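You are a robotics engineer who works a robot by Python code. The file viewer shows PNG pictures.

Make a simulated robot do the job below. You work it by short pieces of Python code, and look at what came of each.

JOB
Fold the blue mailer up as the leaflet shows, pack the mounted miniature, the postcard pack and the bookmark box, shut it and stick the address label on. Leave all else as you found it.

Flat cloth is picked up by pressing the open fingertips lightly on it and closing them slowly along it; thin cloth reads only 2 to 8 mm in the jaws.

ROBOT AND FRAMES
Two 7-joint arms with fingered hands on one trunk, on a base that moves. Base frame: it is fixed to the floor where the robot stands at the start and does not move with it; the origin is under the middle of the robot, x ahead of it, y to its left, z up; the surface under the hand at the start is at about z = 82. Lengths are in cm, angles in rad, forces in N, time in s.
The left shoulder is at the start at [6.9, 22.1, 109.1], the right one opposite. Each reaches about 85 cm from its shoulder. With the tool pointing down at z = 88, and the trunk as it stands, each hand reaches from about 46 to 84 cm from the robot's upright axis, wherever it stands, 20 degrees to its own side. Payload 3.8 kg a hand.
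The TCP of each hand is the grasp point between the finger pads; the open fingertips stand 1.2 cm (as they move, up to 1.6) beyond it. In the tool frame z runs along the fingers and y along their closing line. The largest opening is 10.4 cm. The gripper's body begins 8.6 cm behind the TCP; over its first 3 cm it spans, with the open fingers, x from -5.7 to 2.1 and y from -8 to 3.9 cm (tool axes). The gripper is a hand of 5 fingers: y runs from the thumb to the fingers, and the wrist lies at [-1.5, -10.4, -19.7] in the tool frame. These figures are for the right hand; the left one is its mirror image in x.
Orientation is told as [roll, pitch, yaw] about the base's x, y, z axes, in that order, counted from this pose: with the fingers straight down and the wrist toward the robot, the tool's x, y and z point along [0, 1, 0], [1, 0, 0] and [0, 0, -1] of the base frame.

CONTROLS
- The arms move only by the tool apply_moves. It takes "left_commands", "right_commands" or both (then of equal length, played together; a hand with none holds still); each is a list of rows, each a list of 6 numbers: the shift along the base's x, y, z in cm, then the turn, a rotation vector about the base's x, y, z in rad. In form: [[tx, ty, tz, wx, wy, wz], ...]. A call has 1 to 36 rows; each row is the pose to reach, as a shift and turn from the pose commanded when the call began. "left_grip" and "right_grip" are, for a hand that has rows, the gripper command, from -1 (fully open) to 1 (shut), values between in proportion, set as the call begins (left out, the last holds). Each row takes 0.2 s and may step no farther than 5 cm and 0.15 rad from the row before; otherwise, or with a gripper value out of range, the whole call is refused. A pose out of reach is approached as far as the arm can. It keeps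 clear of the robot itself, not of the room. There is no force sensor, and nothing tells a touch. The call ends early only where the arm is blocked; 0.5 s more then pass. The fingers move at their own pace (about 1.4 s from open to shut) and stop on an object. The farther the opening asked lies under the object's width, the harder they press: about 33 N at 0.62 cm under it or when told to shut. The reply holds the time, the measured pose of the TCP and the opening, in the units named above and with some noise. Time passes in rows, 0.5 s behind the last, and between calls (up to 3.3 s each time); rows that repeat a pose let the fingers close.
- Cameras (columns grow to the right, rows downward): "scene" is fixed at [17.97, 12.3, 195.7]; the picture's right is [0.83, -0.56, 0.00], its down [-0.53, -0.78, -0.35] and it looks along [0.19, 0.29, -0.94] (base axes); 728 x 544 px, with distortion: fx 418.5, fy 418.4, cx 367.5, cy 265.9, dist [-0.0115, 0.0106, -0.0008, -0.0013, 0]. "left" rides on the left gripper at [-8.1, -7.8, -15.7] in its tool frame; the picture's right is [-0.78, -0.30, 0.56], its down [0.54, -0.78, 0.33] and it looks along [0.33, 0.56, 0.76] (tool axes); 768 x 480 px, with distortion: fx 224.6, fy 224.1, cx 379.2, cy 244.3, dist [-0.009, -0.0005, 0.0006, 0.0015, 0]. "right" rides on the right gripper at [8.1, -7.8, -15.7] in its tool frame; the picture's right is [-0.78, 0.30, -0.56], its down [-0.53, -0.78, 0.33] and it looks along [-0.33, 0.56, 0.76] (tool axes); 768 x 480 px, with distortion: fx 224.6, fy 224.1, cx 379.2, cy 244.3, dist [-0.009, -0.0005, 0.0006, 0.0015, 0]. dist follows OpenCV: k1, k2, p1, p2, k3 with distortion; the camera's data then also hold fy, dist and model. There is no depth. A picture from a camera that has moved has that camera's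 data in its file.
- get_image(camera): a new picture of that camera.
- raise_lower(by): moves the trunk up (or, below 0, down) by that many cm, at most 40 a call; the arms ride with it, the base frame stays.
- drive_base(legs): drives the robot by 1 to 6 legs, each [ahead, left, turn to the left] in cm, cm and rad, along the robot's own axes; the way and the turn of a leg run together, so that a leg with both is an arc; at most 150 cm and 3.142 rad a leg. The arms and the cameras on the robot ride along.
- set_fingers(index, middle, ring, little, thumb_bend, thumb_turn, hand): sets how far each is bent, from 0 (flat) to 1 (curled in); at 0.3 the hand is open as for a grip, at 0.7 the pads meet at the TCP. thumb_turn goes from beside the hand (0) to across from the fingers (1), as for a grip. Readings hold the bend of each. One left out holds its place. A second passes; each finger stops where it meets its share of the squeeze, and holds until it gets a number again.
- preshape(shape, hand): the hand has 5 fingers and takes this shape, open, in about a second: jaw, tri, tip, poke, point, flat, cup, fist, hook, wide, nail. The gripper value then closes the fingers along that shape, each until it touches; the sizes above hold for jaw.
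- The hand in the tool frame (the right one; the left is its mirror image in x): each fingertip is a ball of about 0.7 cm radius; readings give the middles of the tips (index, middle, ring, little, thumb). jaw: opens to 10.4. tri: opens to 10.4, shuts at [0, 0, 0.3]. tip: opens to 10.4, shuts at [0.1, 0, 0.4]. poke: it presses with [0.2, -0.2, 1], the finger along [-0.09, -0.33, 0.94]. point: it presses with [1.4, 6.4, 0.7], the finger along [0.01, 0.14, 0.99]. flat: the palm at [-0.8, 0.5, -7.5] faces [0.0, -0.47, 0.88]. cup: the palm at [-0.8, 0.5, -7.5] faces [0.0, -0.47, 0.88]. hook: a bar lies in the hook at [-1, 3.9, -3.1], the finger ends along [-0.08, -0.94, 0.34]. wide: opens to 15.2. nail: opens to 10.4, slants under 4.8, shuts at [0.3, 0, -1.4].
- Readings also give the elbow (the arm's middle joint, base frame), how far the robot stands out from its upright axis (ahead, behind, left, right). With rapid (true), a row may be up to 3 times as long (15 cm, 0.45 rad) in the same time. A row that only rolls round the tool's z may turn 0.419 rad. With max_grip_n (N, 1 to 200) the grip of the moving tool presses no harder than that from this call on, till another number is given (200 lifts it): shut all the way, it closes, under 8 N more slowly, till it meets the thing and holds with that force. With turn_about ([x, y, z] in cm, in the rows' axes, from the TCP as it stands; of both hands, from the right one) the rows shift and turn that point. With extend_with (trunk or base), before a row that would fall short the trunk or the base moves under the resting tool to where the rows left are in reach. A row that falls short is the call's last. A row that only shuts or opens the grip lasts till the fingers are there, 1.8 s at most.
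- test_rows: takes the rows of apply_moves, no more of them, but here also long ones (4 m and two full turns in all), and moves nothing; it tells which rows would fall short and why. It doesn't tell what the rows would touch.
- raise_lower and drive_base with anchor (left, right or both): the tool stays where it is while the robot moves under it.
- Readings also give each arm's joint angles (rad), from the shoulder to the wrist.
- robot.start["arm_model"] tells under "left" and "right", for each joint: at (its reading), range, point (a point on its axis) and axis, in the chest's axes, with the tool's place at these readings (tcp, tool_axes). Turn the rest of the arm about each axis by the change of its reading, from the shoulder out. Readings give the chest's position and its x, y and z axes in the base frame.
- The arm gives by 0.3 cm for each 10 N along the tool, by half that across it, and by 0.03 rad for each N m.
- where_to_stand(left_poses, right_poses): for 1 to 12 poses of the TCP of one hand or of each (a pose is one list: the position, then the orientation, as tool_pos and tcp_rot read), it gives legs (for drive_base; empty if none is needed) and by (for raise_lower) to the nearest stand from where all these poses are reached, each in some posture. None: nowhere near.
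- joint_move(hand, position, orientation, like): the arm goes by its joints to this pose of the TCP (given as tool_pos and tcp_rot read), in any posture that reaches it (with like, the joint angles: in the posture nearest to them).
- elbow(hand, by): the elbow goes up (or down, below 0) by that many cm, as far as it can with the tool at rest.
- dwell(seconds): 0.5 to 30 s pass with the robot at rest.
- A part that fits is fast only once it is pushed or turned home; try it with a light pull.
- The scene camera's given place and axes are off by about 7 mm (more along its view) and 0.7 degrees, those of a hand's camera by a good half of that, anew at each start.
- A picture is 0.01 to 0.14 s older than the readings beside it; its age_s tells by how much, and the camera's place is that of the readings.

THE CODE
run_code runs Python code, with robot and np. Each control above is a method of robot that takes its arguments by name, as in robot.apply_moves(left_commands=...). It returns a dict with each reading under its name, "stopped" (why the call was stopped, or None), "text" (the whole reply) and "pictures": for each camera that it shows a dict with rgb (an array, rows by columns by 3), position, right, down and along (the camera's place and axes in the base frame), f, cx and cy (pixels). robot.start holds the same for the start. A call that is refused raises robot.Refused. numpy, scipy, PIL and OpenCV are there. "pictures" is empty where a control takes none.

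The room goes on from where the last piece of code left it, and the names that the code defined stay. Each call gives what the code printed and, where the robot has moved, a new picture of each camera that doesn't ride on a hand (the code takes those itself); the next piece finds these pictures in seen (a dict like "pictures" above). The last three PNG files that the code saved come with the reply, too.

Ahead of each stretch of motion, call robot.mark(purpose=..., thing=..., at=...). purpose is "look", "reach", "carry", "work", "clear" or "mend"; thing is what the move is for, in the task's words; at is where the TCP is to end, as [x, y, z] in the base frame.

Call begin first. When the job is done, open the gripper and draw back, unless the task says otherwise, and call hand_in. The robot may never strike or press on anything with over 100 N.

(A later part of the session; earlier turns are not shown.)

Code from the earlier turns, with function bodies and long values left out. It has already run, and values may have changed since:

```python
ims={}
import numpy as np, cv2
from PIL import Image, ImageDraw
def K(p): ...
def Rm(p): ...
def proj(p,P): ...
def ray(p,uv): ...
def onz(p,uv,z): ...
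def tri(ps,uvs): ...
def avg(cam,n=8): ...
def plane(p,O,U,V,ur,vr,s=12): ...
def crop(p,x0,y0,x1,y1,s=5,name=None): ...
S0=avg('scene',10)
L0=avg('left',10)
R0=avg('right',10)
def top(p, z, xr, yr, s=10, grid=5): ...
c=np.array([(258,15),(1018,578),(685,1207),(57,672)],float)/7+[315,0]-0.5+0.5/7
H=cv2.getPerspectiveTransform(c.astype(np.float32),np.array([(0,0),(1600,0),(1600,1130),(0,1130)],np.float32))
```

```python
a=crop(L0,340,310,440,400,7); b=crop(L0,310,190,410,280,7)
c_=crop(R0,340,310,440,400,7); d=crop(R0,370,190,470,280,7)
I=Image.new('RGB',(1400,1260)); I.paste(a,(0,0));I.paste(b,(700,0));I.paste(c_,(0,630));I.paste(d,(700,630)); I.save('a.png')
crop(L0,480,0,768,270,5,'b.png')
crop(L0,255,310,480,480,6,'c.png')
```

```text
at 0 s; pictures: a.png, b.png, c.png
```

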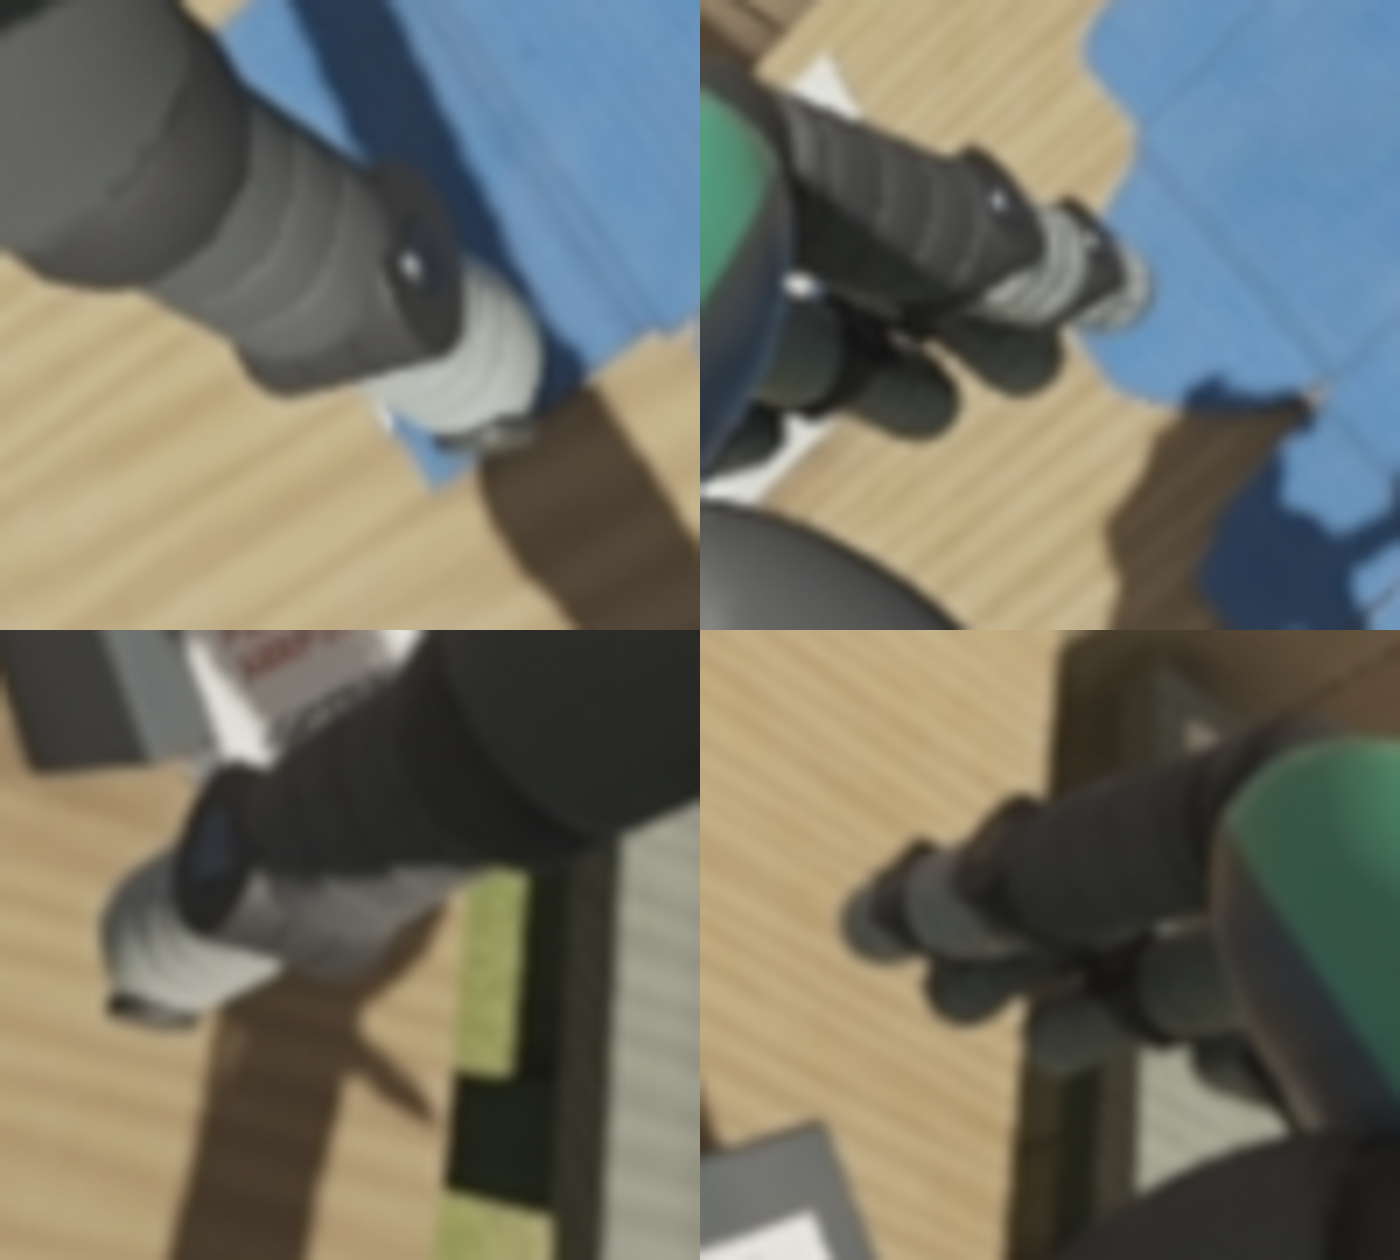

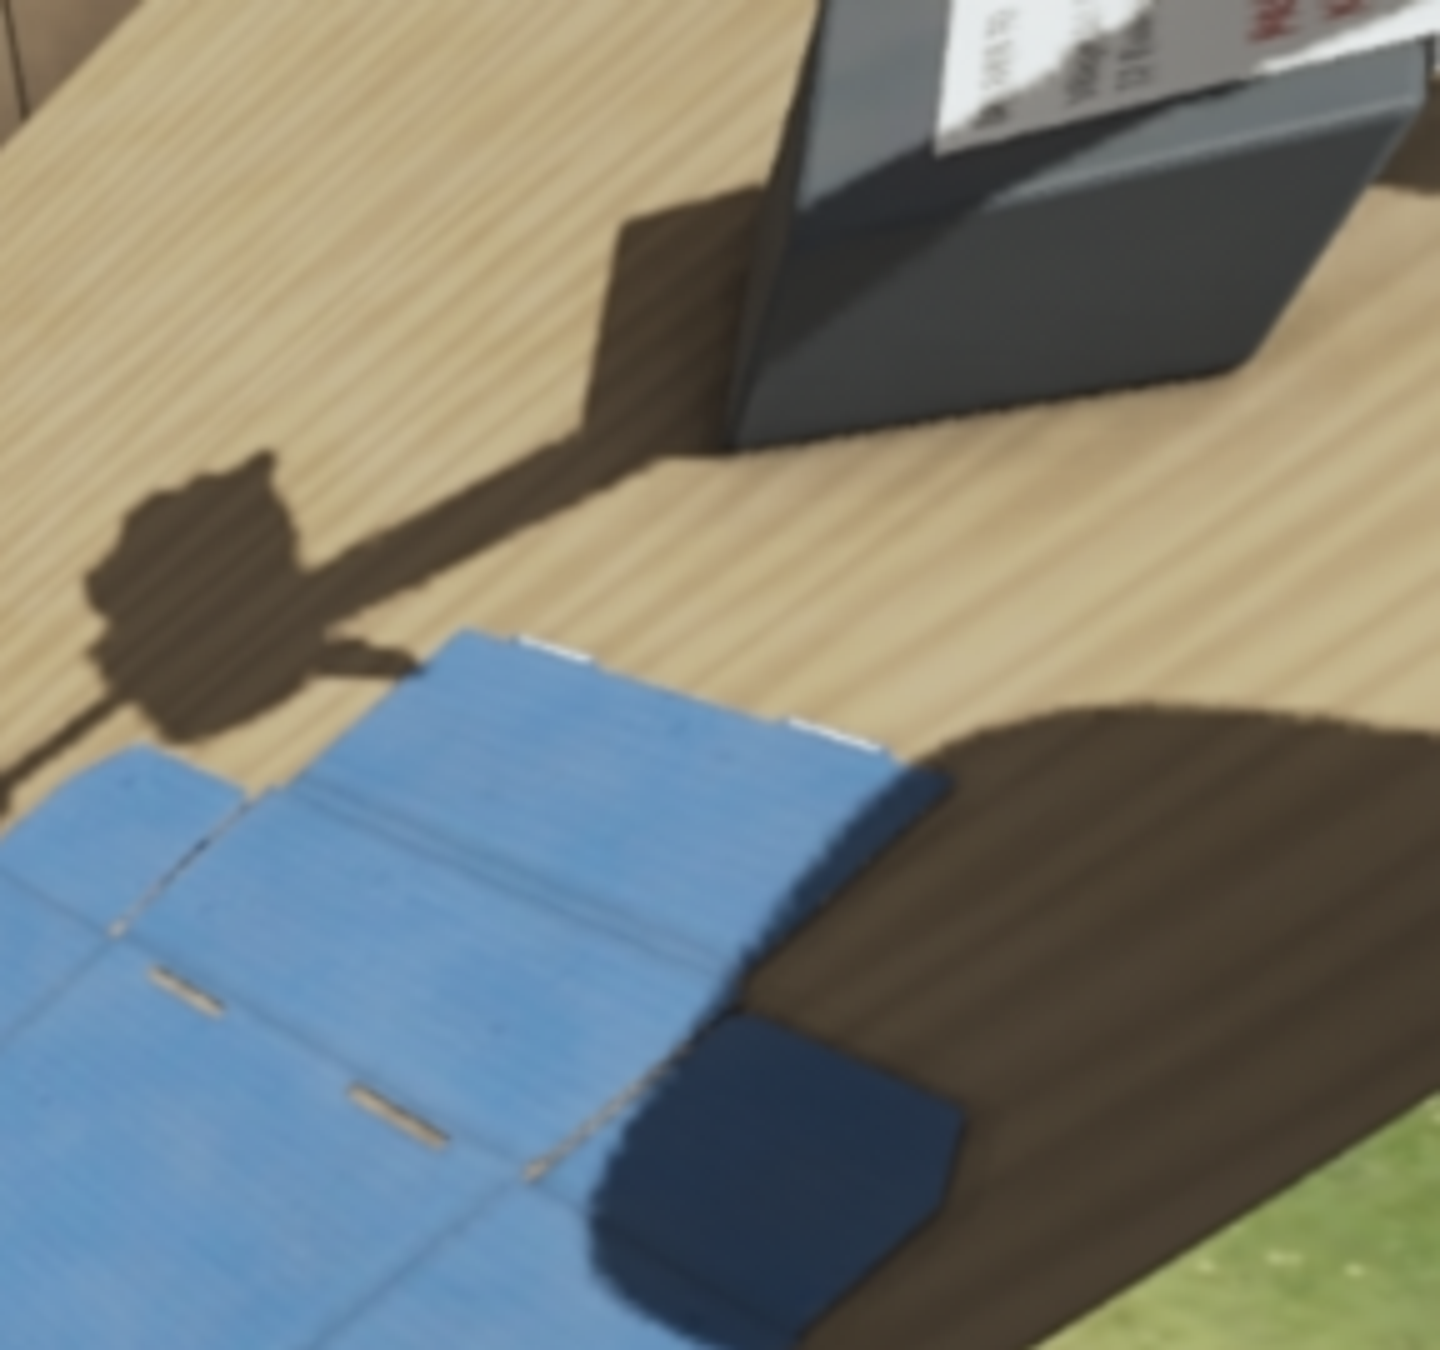

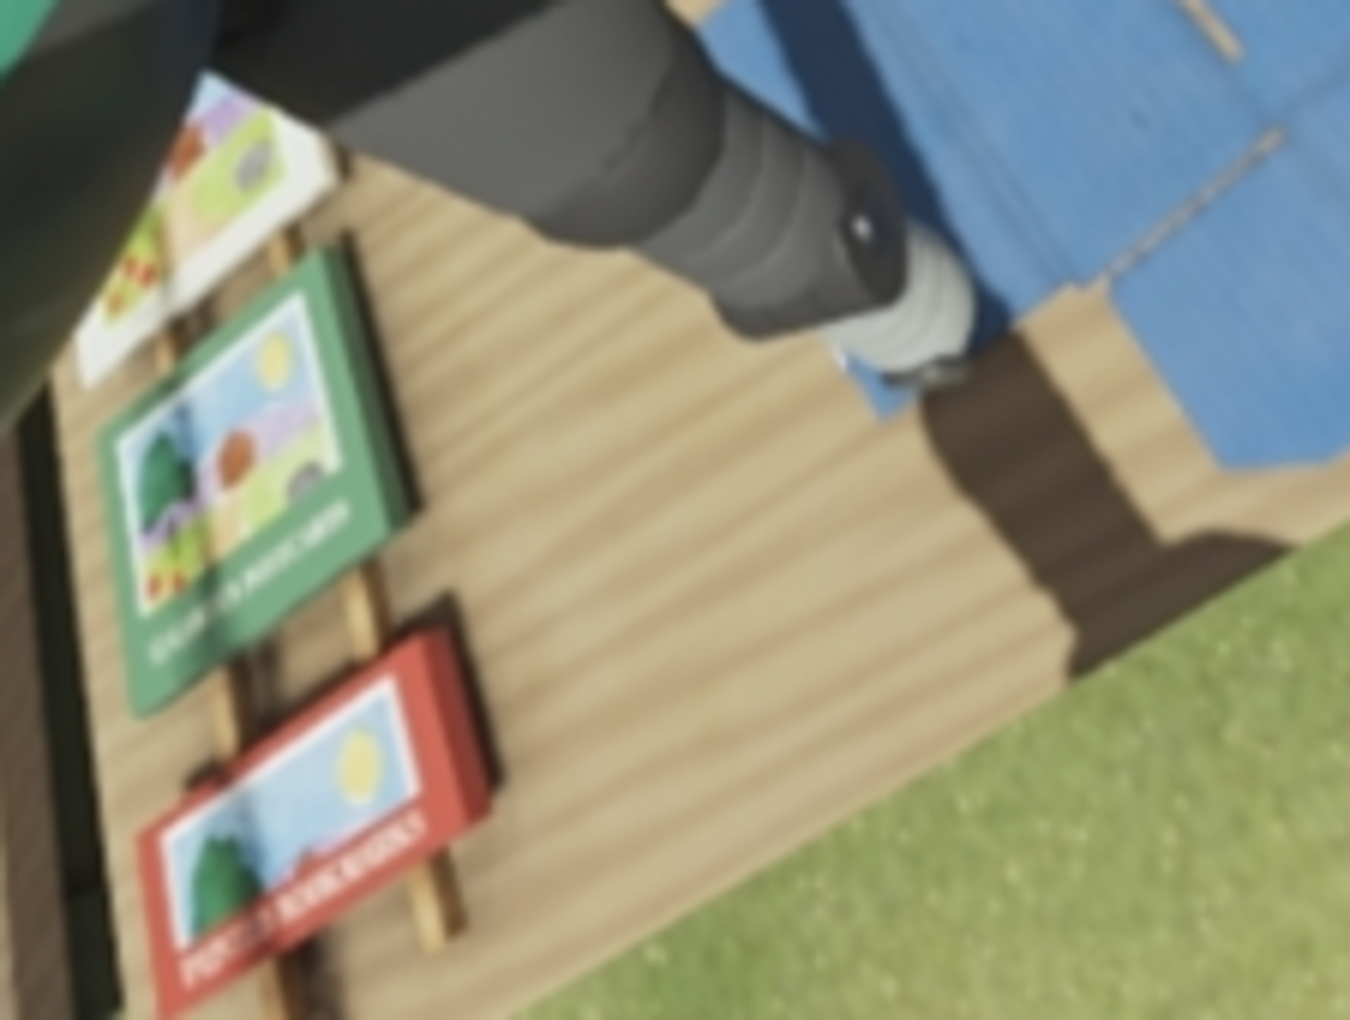

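```python
from scipy.spatial.transform import Rotation as Rot
class Fr:
    def __init__(s,x,y,a,z=82.): s.o=np.array([x,y,z],float); s.a=a; s.R=Rot.from_euler('z',a).as_matrix()
    def w(s,P): return np.asarray(P,float)@s.R.T+s.o
    def l(s,P): return (np.asarray(P,float)-s.o)@s.R
B=Fr(44.6,38.3,np.radians(13.4))
def topB(p,z,ur,vr,s=20,F=None,grid=2,lines=None):
    F=F or B
    im=plane(p,F.w([ur[1],vr[1],z]),-F.R[:,1],-F.R[:,0],(0,vr[1]-vr[0]),(0,ur[1]-ur[0]),s)
    I=Image.fromarray(im);d=ImageDraw.Draw(I)
    if grid:
        xs=range(int(np.ceil(ur[0]/grid))*grid,int(ur[1])+1,grid); ys=range(int(np.ceil(vr[0]/grid))*grid,int(vr[1])+1,grid)
        for x in xs:
            for y in ys:
                u=(vr[1]-y)*s;v=(ur[1]-x)*s
                d.ellipse([u-1,v-1,u+1,v+1],fill=(255,0,0))
            d.text((0,(ur[1]-x)*s-5),str(x),fill=(255,255,0))
        for y in ys: d.text(((vr[1]-y)*s-5,0),str(y),fill=(255,255,0))
    return I
def enh(I):
    a=np.array(I).astype(np.float32); g=cv2.GaussianBlur(a,(0,0),6); return Image.fromarray(np.clip(a+1.5*(a-g),0,255).astype(np.uint8))
enh(topB(L0,0,(-18,40),(-30,30),24,grid=0)).save('a.png')
enh(topB(R0,0,(-18,40),(-30,30),24,grid=0)).save('b.png')
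enh(topB(S0,0,(-18,40),(-30,30),24,grid=0)).save('c.png')
```

```text
at 0 s; pictures: a.png, b.png, c.png
```

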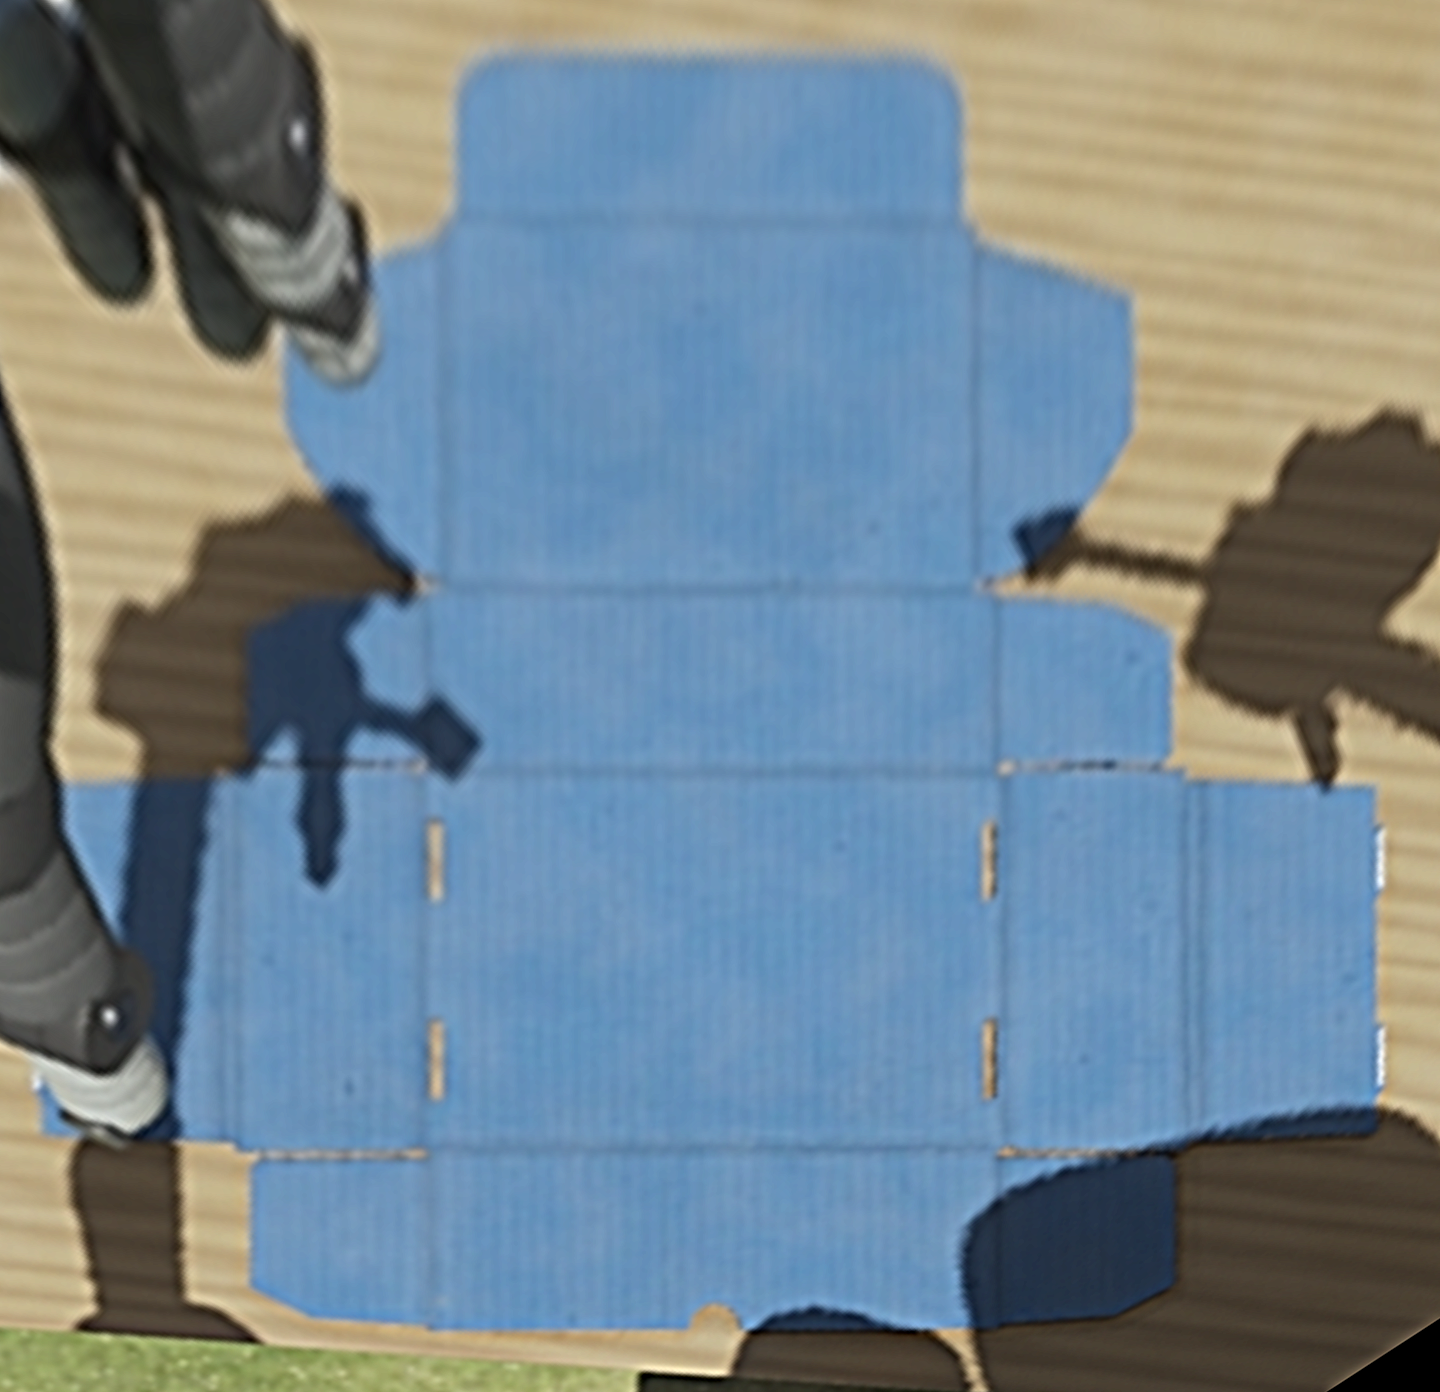

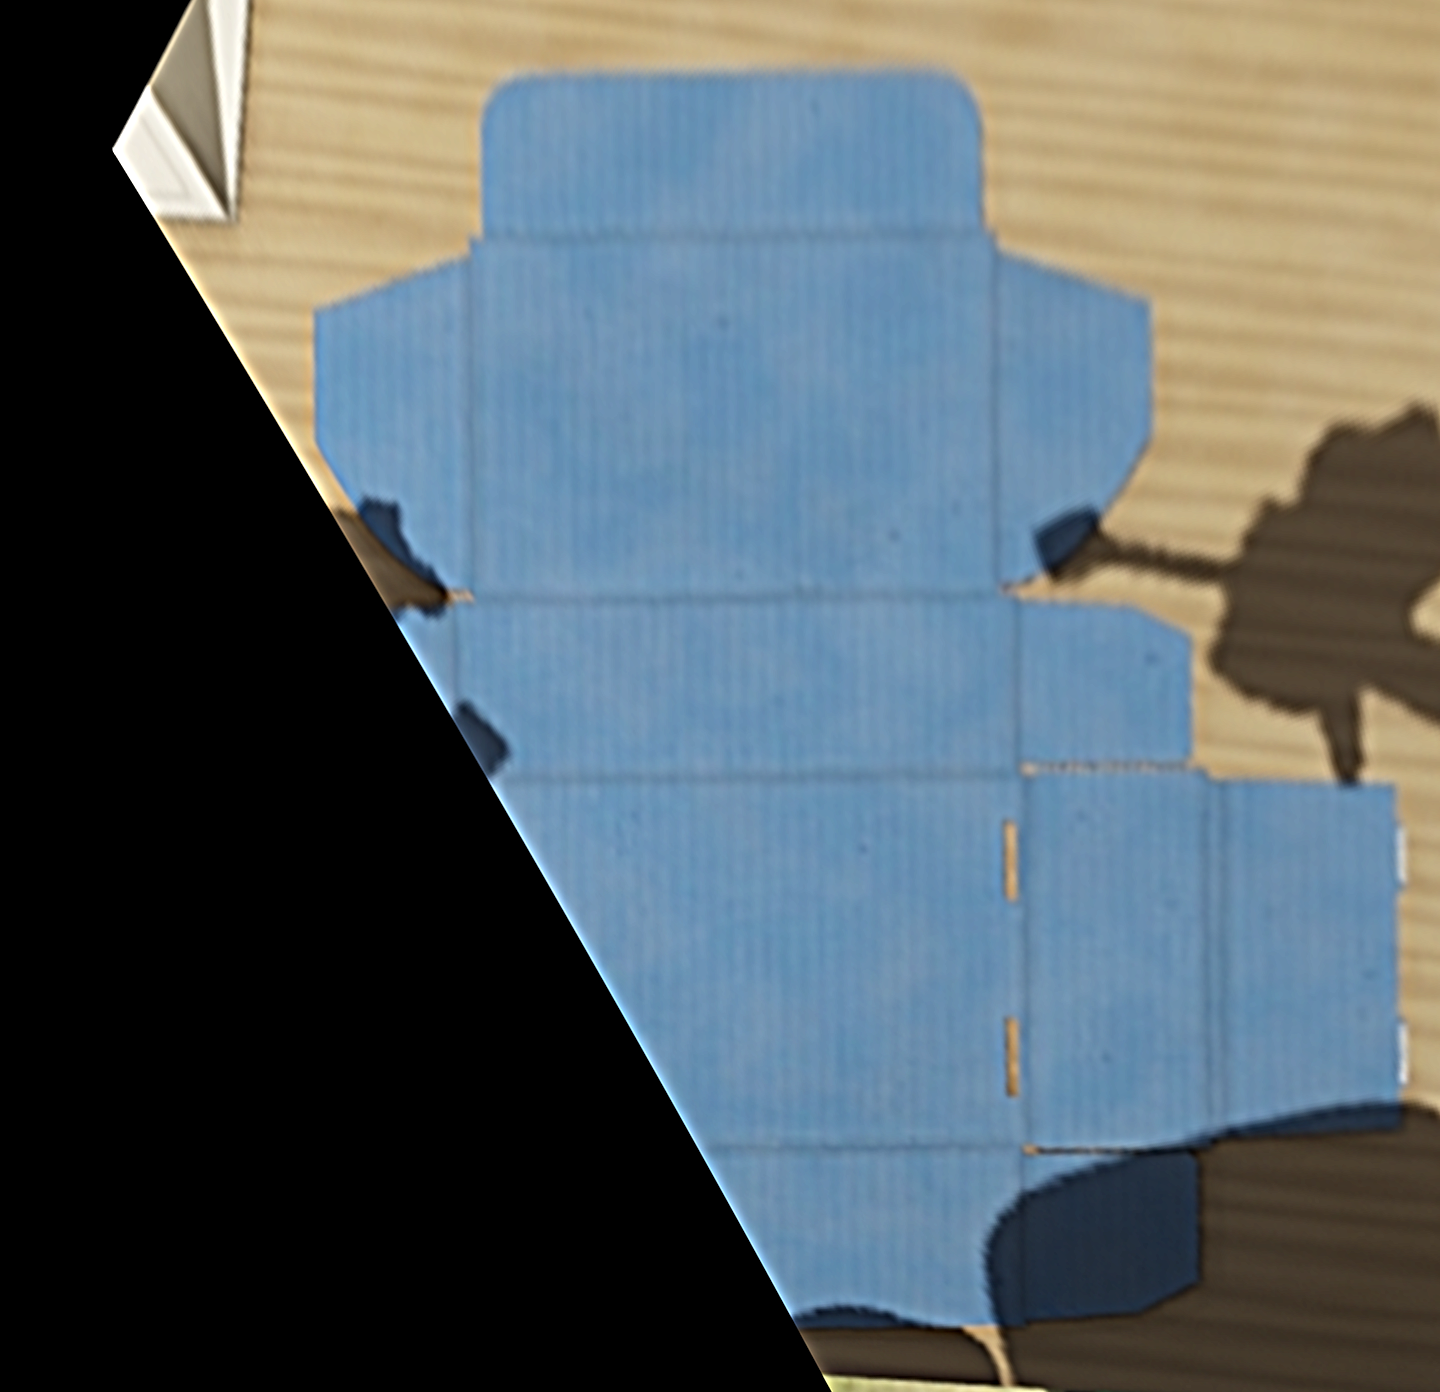

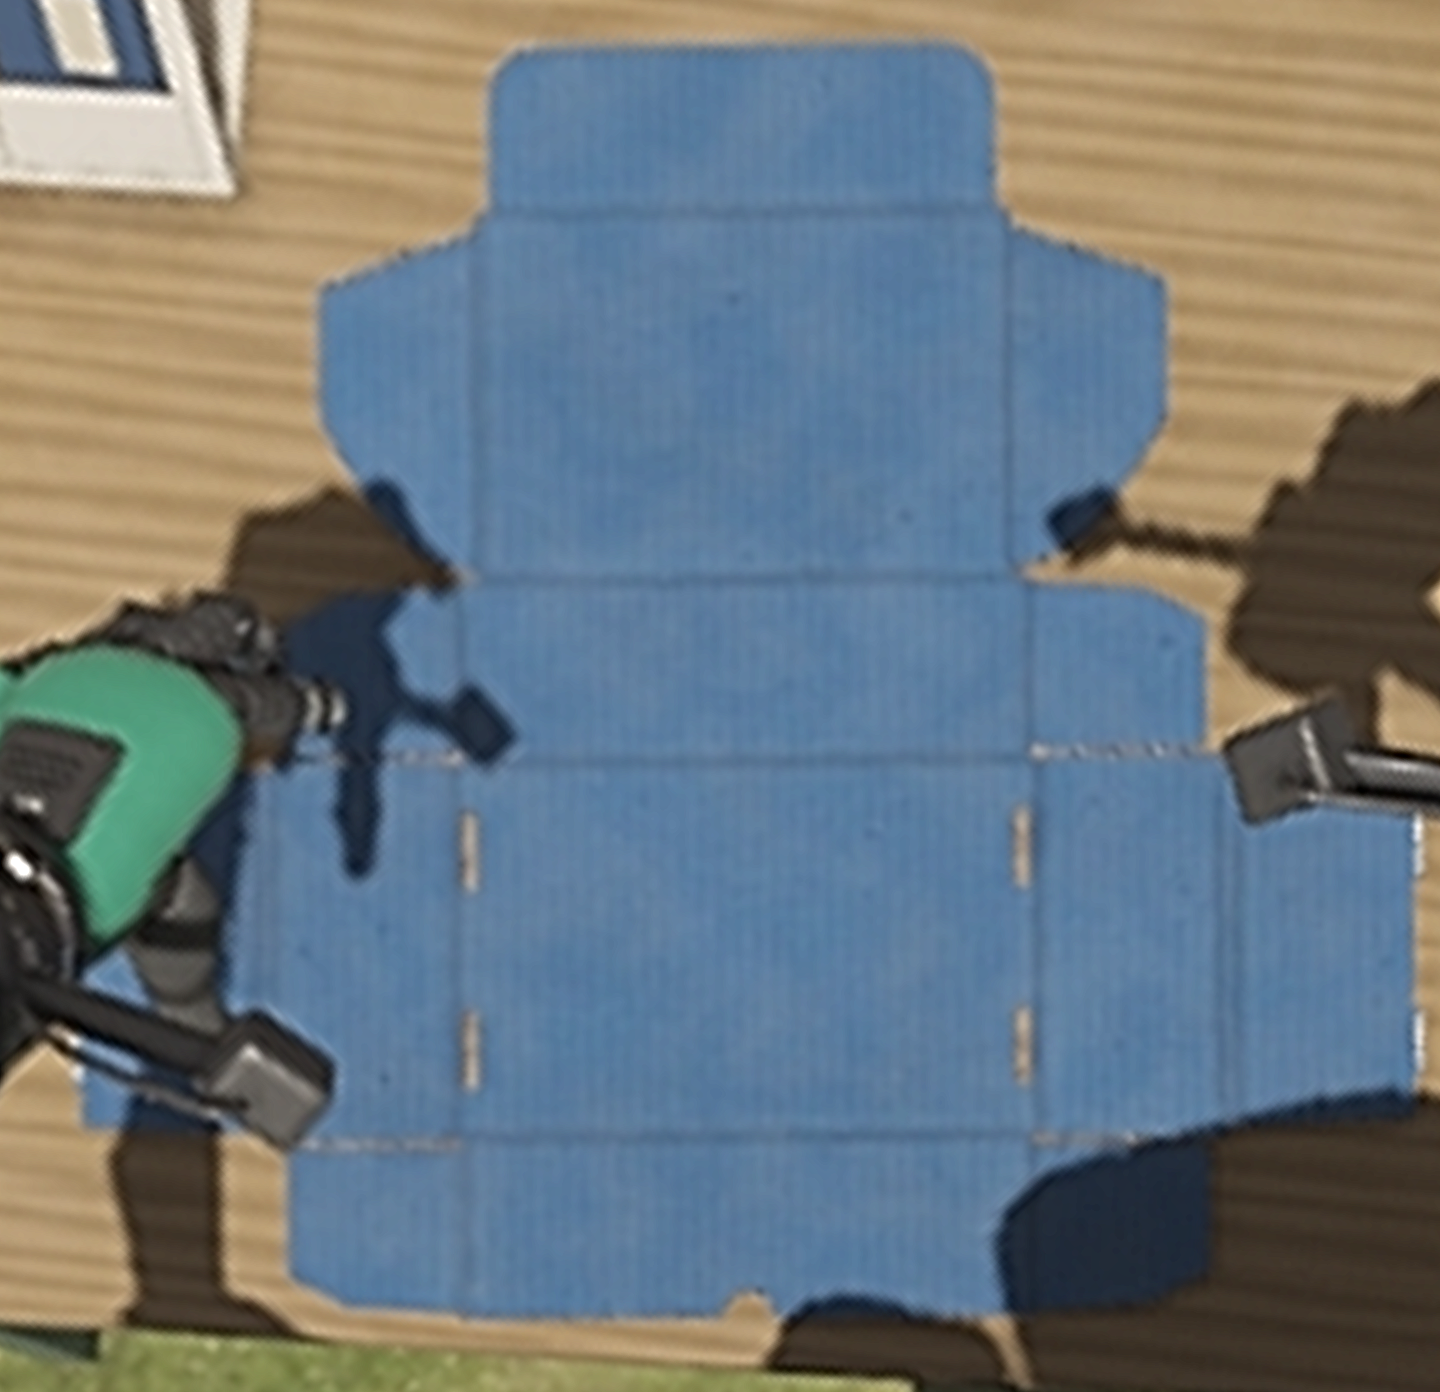

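```python
R00=np.array([[0,1,0],[1,0,0],[0,0,-1.]]).T
def RT(rpy): return Rot.from_euler('xyz',rpy).as_matrix()@R00
def RPY(R): return Rot.from_matrix(R@R00.T).as_euler('xyz')
st=robot.start
def toolcam(p,pos,rpy):
    R=RT(rpy); q=dict(p); q['position']=R.T@(p['position']-np.array(pos))
    for k in ('right','down','along'): q[k]=R.T@p[k]
    return q
Lt=toolcam(L0,st['left_tool_pos'],st['left_tcp_rot']); Rt=toolcam(R0,st['right_tool_pos'],st['right_tcp_rot'])
print(Lt['position'],Rt['position'])
def side(pt,x0,s=50):
    im=plane(pt,[x0,-10,-9],[0,1,0],[0,0,1],(0,20),(0,12),s)
    I=Image.fromarray(im);d=ImageDraw.Draw(I)
    for y in range(-10,11):
        for z in range(-9,4):
            u=(y+10)*s;v=(z+9)*s; d.ellipse([u-1,v-1,u+1,v+1],fill=(255,0,0))
        d.text(((y+10)*s,0),str(y),fill=(255,255,0))
    for z in range(-9,4): d.text((0,(z+9)*s),str(z),fill=(255,255,0))
    return I,d
I,d=side(Lt,0,70)
for t in st['left_fingertips']:
    u=(t[1]+10)*70;v=(t[2]+9)*70; d.ellipse([u-49,v-49,u+49,v+49],outline=(0,255,0))
I.save('a.png')
I,d=side(Rt,0,70)
for t in st['right_fingertips']:
    u=(t[1]+10)*70;v=(t[2]+9)*70; d.ellipse([u-49,v-49,u+49,v+49],outline=(0,255,0))
I.save('b.png')
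print(proj(Lt,st['left_fingertips']),proj(Rt,st['right_fingertips']))
```

```text
[ -8.24195934  -7.59737241 -15.63066021] [  8.34659979  -7.69269082 -15.54136995]
[[367.99650746 233.98834025]
 [356.19881775 242.79474434]
 [341.28249513 249.82585152]
 [317.47866665 253.42575748]
 [406.44481461 363.69694867]] [[390.68411244 233.32325565]
 [403.79668176 241.79053332]
 [417.98464897 249.83532011]
 [442.06376025 252.83552136]
 [355.32384218 361.84562304]]
at 0 s; pictures: a.png, b.png
```

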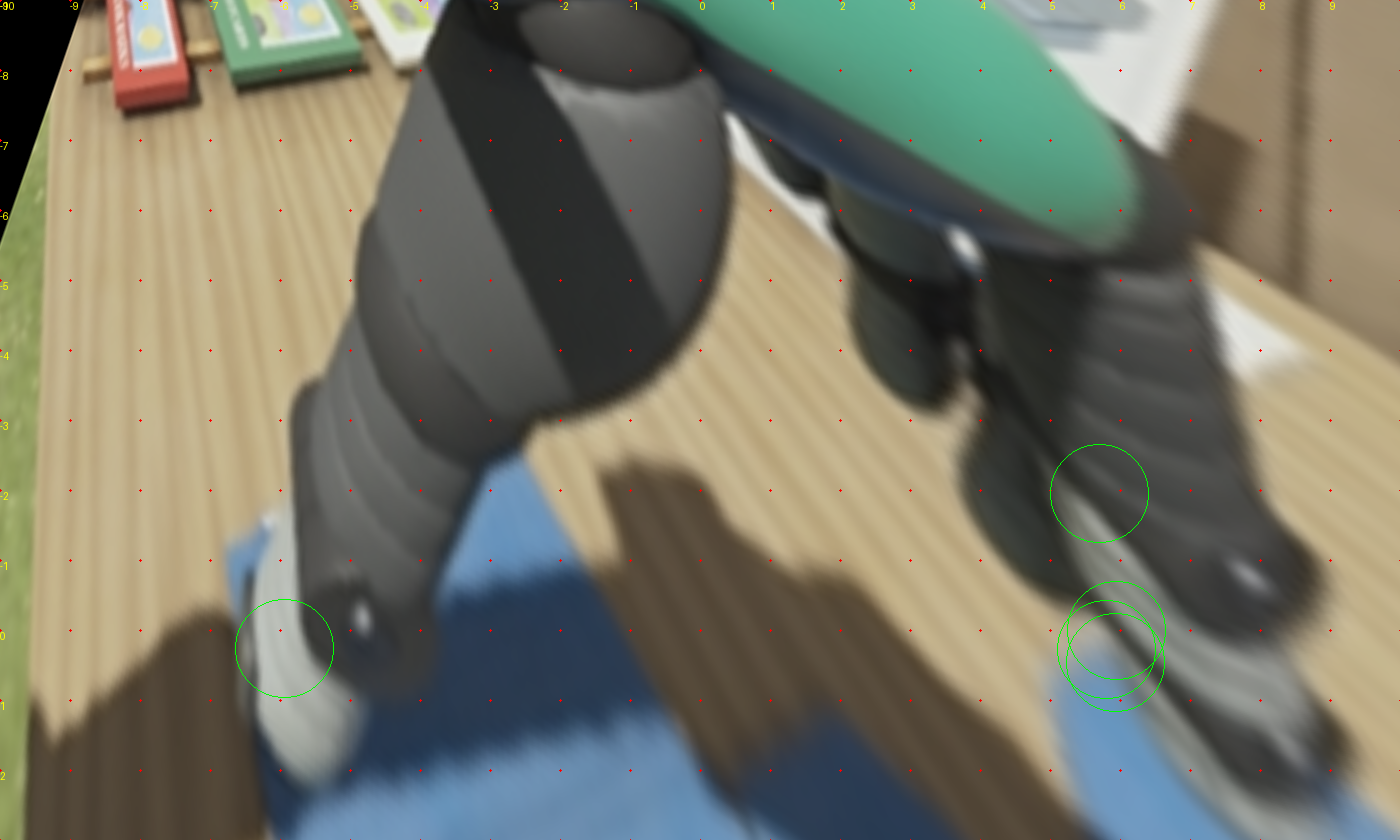

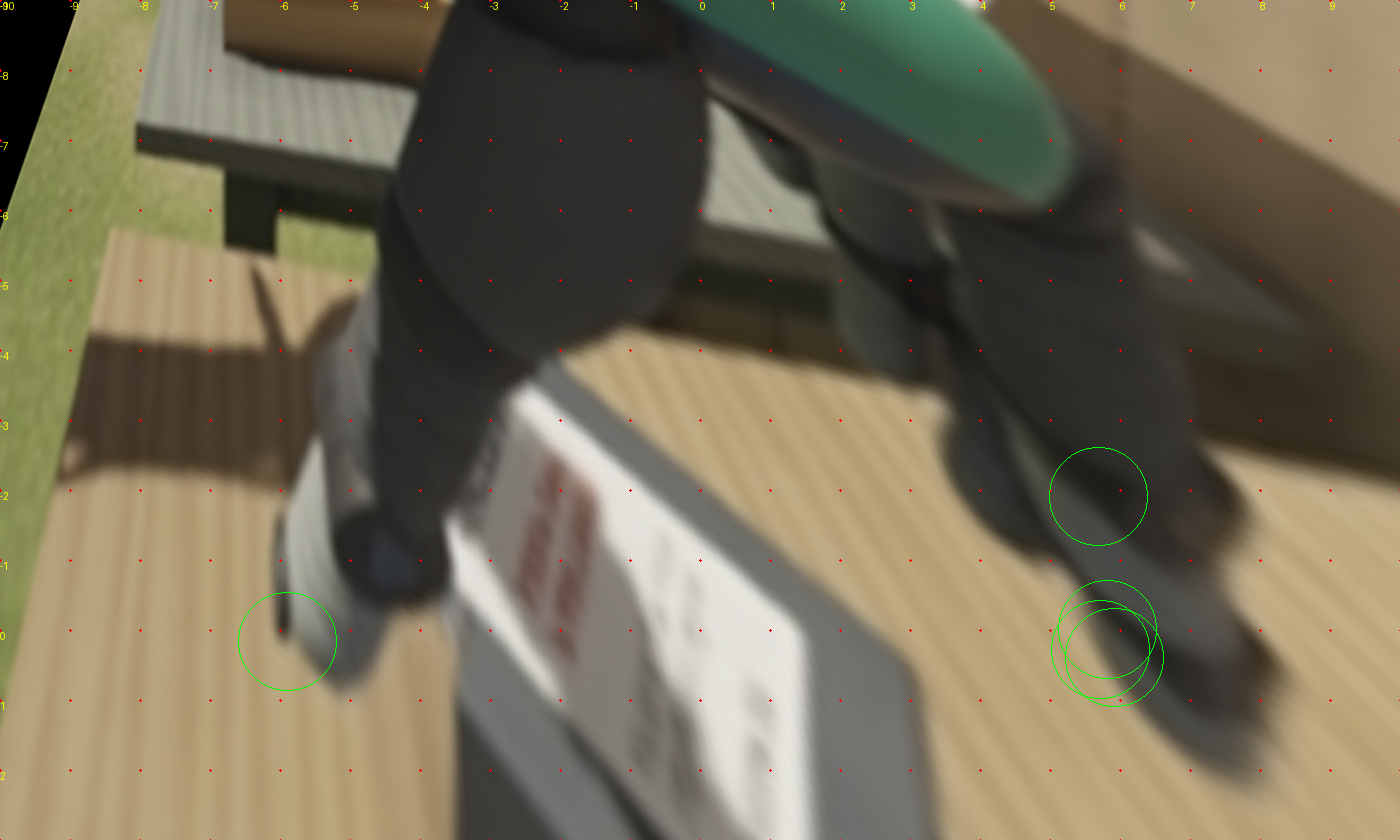

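```python
from scipy.optimize import least_squares
AM=st['arm_model']
def rotm(a,t):
    a=np.asarray(a,float);a=a/np.linalg.norm(a); Kx=np.array([[0,-a[2],a[1]],[a[2],0,-a[0]],[-a[1],a[0],0]])
    return np.eye(3)+np.sin(t)*Kx+(1-np.cos(t))*Kx@Kx
def fk(h,q):
    m=AM[h];R=np.eye(3);t=np.zeros(3);pts=[];axs=[]
    for i in range(7):
        p=np.array(m['point'][i]);a=np.array(m['axis'][i])
        pts.append(R@p+t);axs.append(R@a)
        Ri=rotm(a,q[i]-m['at'][i]); t=R@(p-Ri@p)+t; R=R@Ri
    return R@np.array(m['tcp'])+t, R@np.array(m['tool_axes']).T, np.array(pts), np.array(axs)
def ik(h,P,R,q0,chest,wq=0.02,margin=0.05):
    cp,cR=chest; Pc=cR.T@(P-cp); Rc=cR.T@R
    lo=np.array(AM[h]['range'])[:,0]+margin;hi=np.array(AM[h]['range'])[:,1]-margin
    q=np.clip(np.array(q0,float),lo,hi); mid=(lo+hi)/2; half=(hi-lo)/2
    for it in range(80):
        p,r,pts,axs=fk(h,q)
        e=np.r_[Pc-p,20*Rot.from_matrix(Rc@r.T).as_rotvec()]
        J=np.r_[np.cross(axs,p-pts).T,20*axs.T]
        act=np.ones(7)
        for k in range(2):
            Ja=J*act; Ji=Ja.T@np.linalg.inv(Ja@Ja.T+0.5*np.eye(6))
            dq=Ji@e+(np.eye(7)-Ji@Ja)@(-0.1*((q-mid)/half)**5*act)
            act=np.where(((q<=lo)&(dq<0))|((q>=hi)&(dq>0)),0,act)
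        dq*=act
        n=np.abs(dq).max()
        if n>0.3: dq*=0.3/n
        q=np.clip(q+dq,lo,hi)
        if n<1e-3: break
    p,r,pts,axs=fk(h,q)
    err=np.linalg.norm(np.r_[Pc-p,20*Rot.from_matrix(Rc@r.T).as_rotvec()])
    return q,err,pts@cR.T+cp
def OR(yaw=0,pitch=0,roll=0,F=None):
    # degrees, in the box frame. pitch>0: fingers point ahead (thumb low); roll about the hand's ahead axis
    F=F or B
    return F.R@Rot.from_euler('ZYX',[yaw,-pitch,roll],degrees=True).as_matrix()@R00
for h in ('left','right'):
    p,r,pts,axs=fk(h,AM[h]['at']); print(h,np.round((pts-p)@r,1), np.round(axs@r,2)[4:])
cR0=np.array(st['chest axes']).T
def chest_at(u,v,dz,da=0):
    o=B.w([u,v,0]);o[2]=0; Rz=Rot.from_euler('z',B.a+da).as_matrix()
    return o+Rz@np.array([3.1,0,110+dz]),Rz@cR0
poses={'front':('right',[-14,-4,2],OR(0,30)),'frontup':('right',[-3,-4,6],OR(0,0)),
'front2':('right',[-14,-4,2],OR(25,30)),
'lid':('right',[24,-16,2],OR(90,30)),'lid70':('right',[24,-16,2],OR(70,30)),'side':('right',[0,-27,2],OR(90,30)),'roll':('right',[0,-12,3],OR(90,0)),
'pin':('left',[0,6,1],OR(-30,0)),'pin2':('left',[0,3,1],OR(-60,20)),'mini':('left',[18,53,3],OR(0,0)),'book':('left',[-5,54,3],OR(0,0)),'lidtop':('right',[8,-5,29],OR(20,30))}
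for u in (-48,-54,-60):
  for dz in (0,12):
    ch=chest_at(u,0,dz); out=[]
    for k,(h,P,R) in poses.items():
        q,e,pts=ik(h,B.w(P),R,[0.6,0.8,0.6 if h=='left' else -0.6,1.5,1 if h=='left' else -1,-1 if h=='left' else 1,0],ch)
        out.append(f'{k}:{e:.1f}/el{pts[3][2]:.0f}')
    print(u,dz,' '.join(out))
```

```text
left [[-32.2 -29.3   1. ]
 [-25.3 -29.3   1. ]
 [-17.  -29.2   4. ]
 [  3.  -27.2   8.6]
 [  4.5 -21.4  -0.5]
 [  1.5 -10.4 -19.7]
 [  1.5  -7.1 -15.3]] [[ 0.13 -0.49  0.86]
 [-0.99 -0.12  0.09]
 [-0.   -0.6  -0.8 ]]
right [[-22.6 -42.2   2.6]
 [-29.5 -42.2   2.6]
 [-31.  -34.   -0.1]
 [-31.7 -14.7  -7.3]
 [-22.4 -11.4 -11.9]
 [ -1.5 -10.5 -19.7]
 [ -1.5  -7.1 -15.3]] [[ 0.94  0.04 -0.35]
 [ 0.25 -0.77  0.58]
 [ 0.    0.6   0.8 ]]
-48 0 front:2.7/el81 frontup:0.0/el107 front2:6.6/el102 lid:6.4/el102 lid70:0.3/el103 side:0.0/el101 roll:0.0/el103 pin:0.0/el92 pin2:0.0/el86 mini:0.0/el99 book:0.0/el94 lidtop:0.0/el114
-48 12 front:0.0/el97 frontup:0.0/el102 front2:0.0/el99 lid:9.4/el112 lid70:4.1/el110 side:0.0/el108 roll:0.0/el109 pin:0.0/el95 pin2:0.0/el94 mini:0.0/el108 book:0.0/el100 lidtop:0.0/el117
-54 0 front:0.7/el81 frontup:0.0/el106 front2:3.4/el100 lid:11.6/el105 lid70:4.7/el103 side:0.0/el101 roll:0.0/el103 pin:0.0/el93 pin2:0.0/el87 mini:1.5/el109 book:0.0/el97 lidtop:0.0/el114
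-54 12 front:0.0/el94 frontup:0.0/el105 front2:0.0/el98 lid:14.5/el110 lid70:9.9/el109 side:0.0/el108 roll:0.0/el110 pin:0.0/el97 pin2:0.0/el95 mini:4.3/el111 book:0.0/el102 lidtop:0.0/el119
-60 0 front:0.0/el80 frontup:0.0/el106 front2:0.0/el93 lid:16.6/el105 lid70:12.1/el104 side:0.0/el101 roll:0.0/el104 pin:0.0/el93 pin2:0.0/el89 mini:6.5/el104 book:0.0/el98 lidtop:0.0/el115
-60 12 front:0.0/el93 frontup:0.0/el107 front2:0.0/el99 lid:20.0/el111 lid70:15.7/el109 side:2.3/el111 roll:0.0/el110 pin:0.0/el99 pin2:0.0/el97 mini:10.1/el111 book:0.0/el102 lidtop:0.0/el120
at 0 s; pictures: none, as the robot has not moved
```

```python
LOG=[]
def rd(n=4):
    rs=[robot.get_image(camera='scene') for i in range(n)]
    return rs
r=robot.get_image(camera='scene'); print(list(r.keys()))
tgt=B.w([-51,0,0]); print(tgt)
# arc leg: displacement in own axes while turning
a=B.a; dx,dy=tgt[0]+0.1,tgt[1]+0.04
M=np.array([[np.sin(a),-(1-np.cos(a))],[1-np.cos(a),np.sin(a)]])/a
leg=np.linalg.solve(M,[dx,dy]); print(leg)
robot.mark(purpose='reach',thing='blue mailer',at=[40,44.7,122])
r=robot.drive_base(legs=[[float(leg[0]),float(leg[1]),float(a)]]); print(r['text'])
r=robot.raise_lower(by=10); print(r['text'])
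```

```text
['stopped', 'text', 'taken', 'pictures']
[-5.01156979 26.48085692 82.        ]
[-1.78789093 26.9742066 ]
time_s: 2.6
left_tool_pos: [19.19, 80.66, 109.94]
left_tcp_rot: [-0.002, 0.0, 0.235]
left_grip_width: 10.38
left_shape: jaw
left_bend: [0.3, 0.3, 0.3, 0.3, 0.3, 0.97]
left_fingertips: [[-0.57, 5.81, 0.28], [1.11, 5.93, 0.46], [2.78, 5.95, 0.0], [4.24, 5.7, -1.95], [0.02, -5.94, 0.26]]
left_joint angles: [0.257, 1.225, 0.949, 1.993, 1.429, -1.976, 0.147]
left_elbow: [-7.93, 77.3, 101.74]
right_tool_pos: [41.16, 44.9, 111.68]
right_tcp_rot: [-0.001, 0.001, 0.236]
right_grip_width: 10.34
right_shape: jaw
right_bend: [0.3, 0.3, 0.3, 0.3, 0.3, 0.97]
right_fingertips: [[0.67, 5.72, 0.28], [-1.1, 5.92, 0.39], [-2.75, 5.82, -0.01], [-4.25, 5.69, -1.91], [-0.03, -5.89, 0.16]]
right_joint angles: [2.089, 0.173, -1.244, 1.585, -1.908, 1.827, -1.827]
right_elbow: [34.31, 10.63, 118.87]
trunk travel left (down, up): [-17.5, 28.1]
robot x, y, heading: [-4.57, 26.21, 0.232]
stands out: [56.7, 34.6, 56.6, 32.5]
chest position: [-2.0, 26.83, 109.97]
chest axes: [[0.9515, 0.2286, -0.2059], [-0.2338, 0.9723, -0.001], [0.2, 0.0491, 0.9786]]
time_s: 4.4
left_tool_pos: [19.33, 80.76, 120.03]
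left_tcp_rot: [0.002, 0.002, 0.233]
left_grip_width: 10.38
left_shape: jaw
left_bend: [0.3, 0.3, 0.3, 0.3, 0.3, 0.97]
left_fingertips: [[-0.57, 5.81, 0.28], [1.11, 5.93, 0.46], [2.78, 5.95, 0.0], [4.24, 5.7, -1.95], [0.02, -5.94, 0.26]]
left_joint angles: [0.407, 1.187, 0.661, 1.936, 1.318, -1.974, 0.124]
left_elbow: [-8.06, 76.57, 111.61]
right_tool_pos: [41.32, 44.79, 121.42]
right_tcp_rot: [0.002, 0.0, 0.236]
right_grip_width: 10.34
right_shape: jaw
right_bend: [0.3, 0.3, 0.3, 0.3, 0.3, 0.97]
right_fingertips: [[0.67, 5.72, 0.28], [-1.1, 5.92, 0.39], [-2.75, 5.82, -0.01], [-4.25, 5.69, -1.91], [-0.03, -5.89, 0.16]]
right_joint angles: [2.079, 0.187, -1.415, 1.485, -1.805, 1.658, -1.869]
right_elbow: [30.58, 8.76, 132.02]
trunk travel left (down, up): [-27.5, 18.1]
robot x, y, heading: [-4.56, 26.18, 0.232]
stands out: [56.9, 34.6, 56.2, 32.6]
chest position: [-5.11, 26.02, 120.05]
chest axes: [[0.9683, 0.2325, -0.0913], [-0.2335, 0.9724, -0.0003], [0.0887, 0.0216, 0.9958]]
at 4 s; pictures: scene
```

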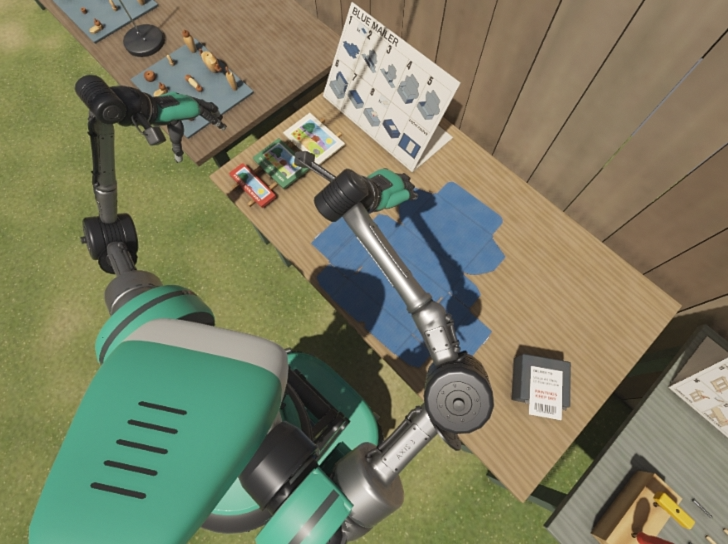

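```python
last=r
def avg(cam,n=6):
    ps=[robot.get_image(camera=cam)['pictures'][cam] for i in range(n)]
    p=dict(ps[0]); p['rgb']=np.clip(np.mean([q['rgb'].astype(np.float32) for q in ps],0)+.5,0,255).astype(np.uint8)
    for k in ('position','right','down','along'): p[k]=np.mean([q[k] for q in ps],0)
    p['sd']=np.std([q['position'] for q in ps],0); p['cam']=cam
    return p
robot.mark(purpose='reach',thing='blue mailer front wall',at=[32,28,86])
r=robot.preshape(shape='nail',hand='right'); last=r
print({k:v for k,v in r.items() if k.startswith('right')})
L1=avg('left');R1=avg('right');S1=avg('scene')
print(L1['sd'],R1['sd'])
print(robot.get_image(camera='left')['text'])
for n,p in (('a',L1),('b',R1)): crop(p,0,0,768,480,2,n+'.png')
crop(S1,490,330,600,440,9,'c.png')
```

```text
{'right_tool_pos': [41.19, 44.82, 121.56], 'right_tcp_rot': [0.002, -0.002, 0.236], 'right_grip_width': 10.3, 'right_shape': 'nail', 'right_bend': [0.31, 0.92, 0.93, 0.92, 0.3, 0.97], 'right_fingertips': [[0.09, 5.68, 0.31], [-0.92, -0.35, -4.52], [-2.5, -0.7, -5.23], [-3.57, -1.03, -5.56], [-0.03, -5.89, 0.16]], 'right_joint angles': [2.08, 0.185, -1.415, 1.485, -1.805, 1.658, -1.868], 'right_elbow': [30.58, 8.76, 132.02]}
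[0. 0. 0.] [3.55271368e-15 7.10542736e-15 0.00000000e+00]
taken
at 5 s; pictures: scene, a.png, b.png, c.png
```

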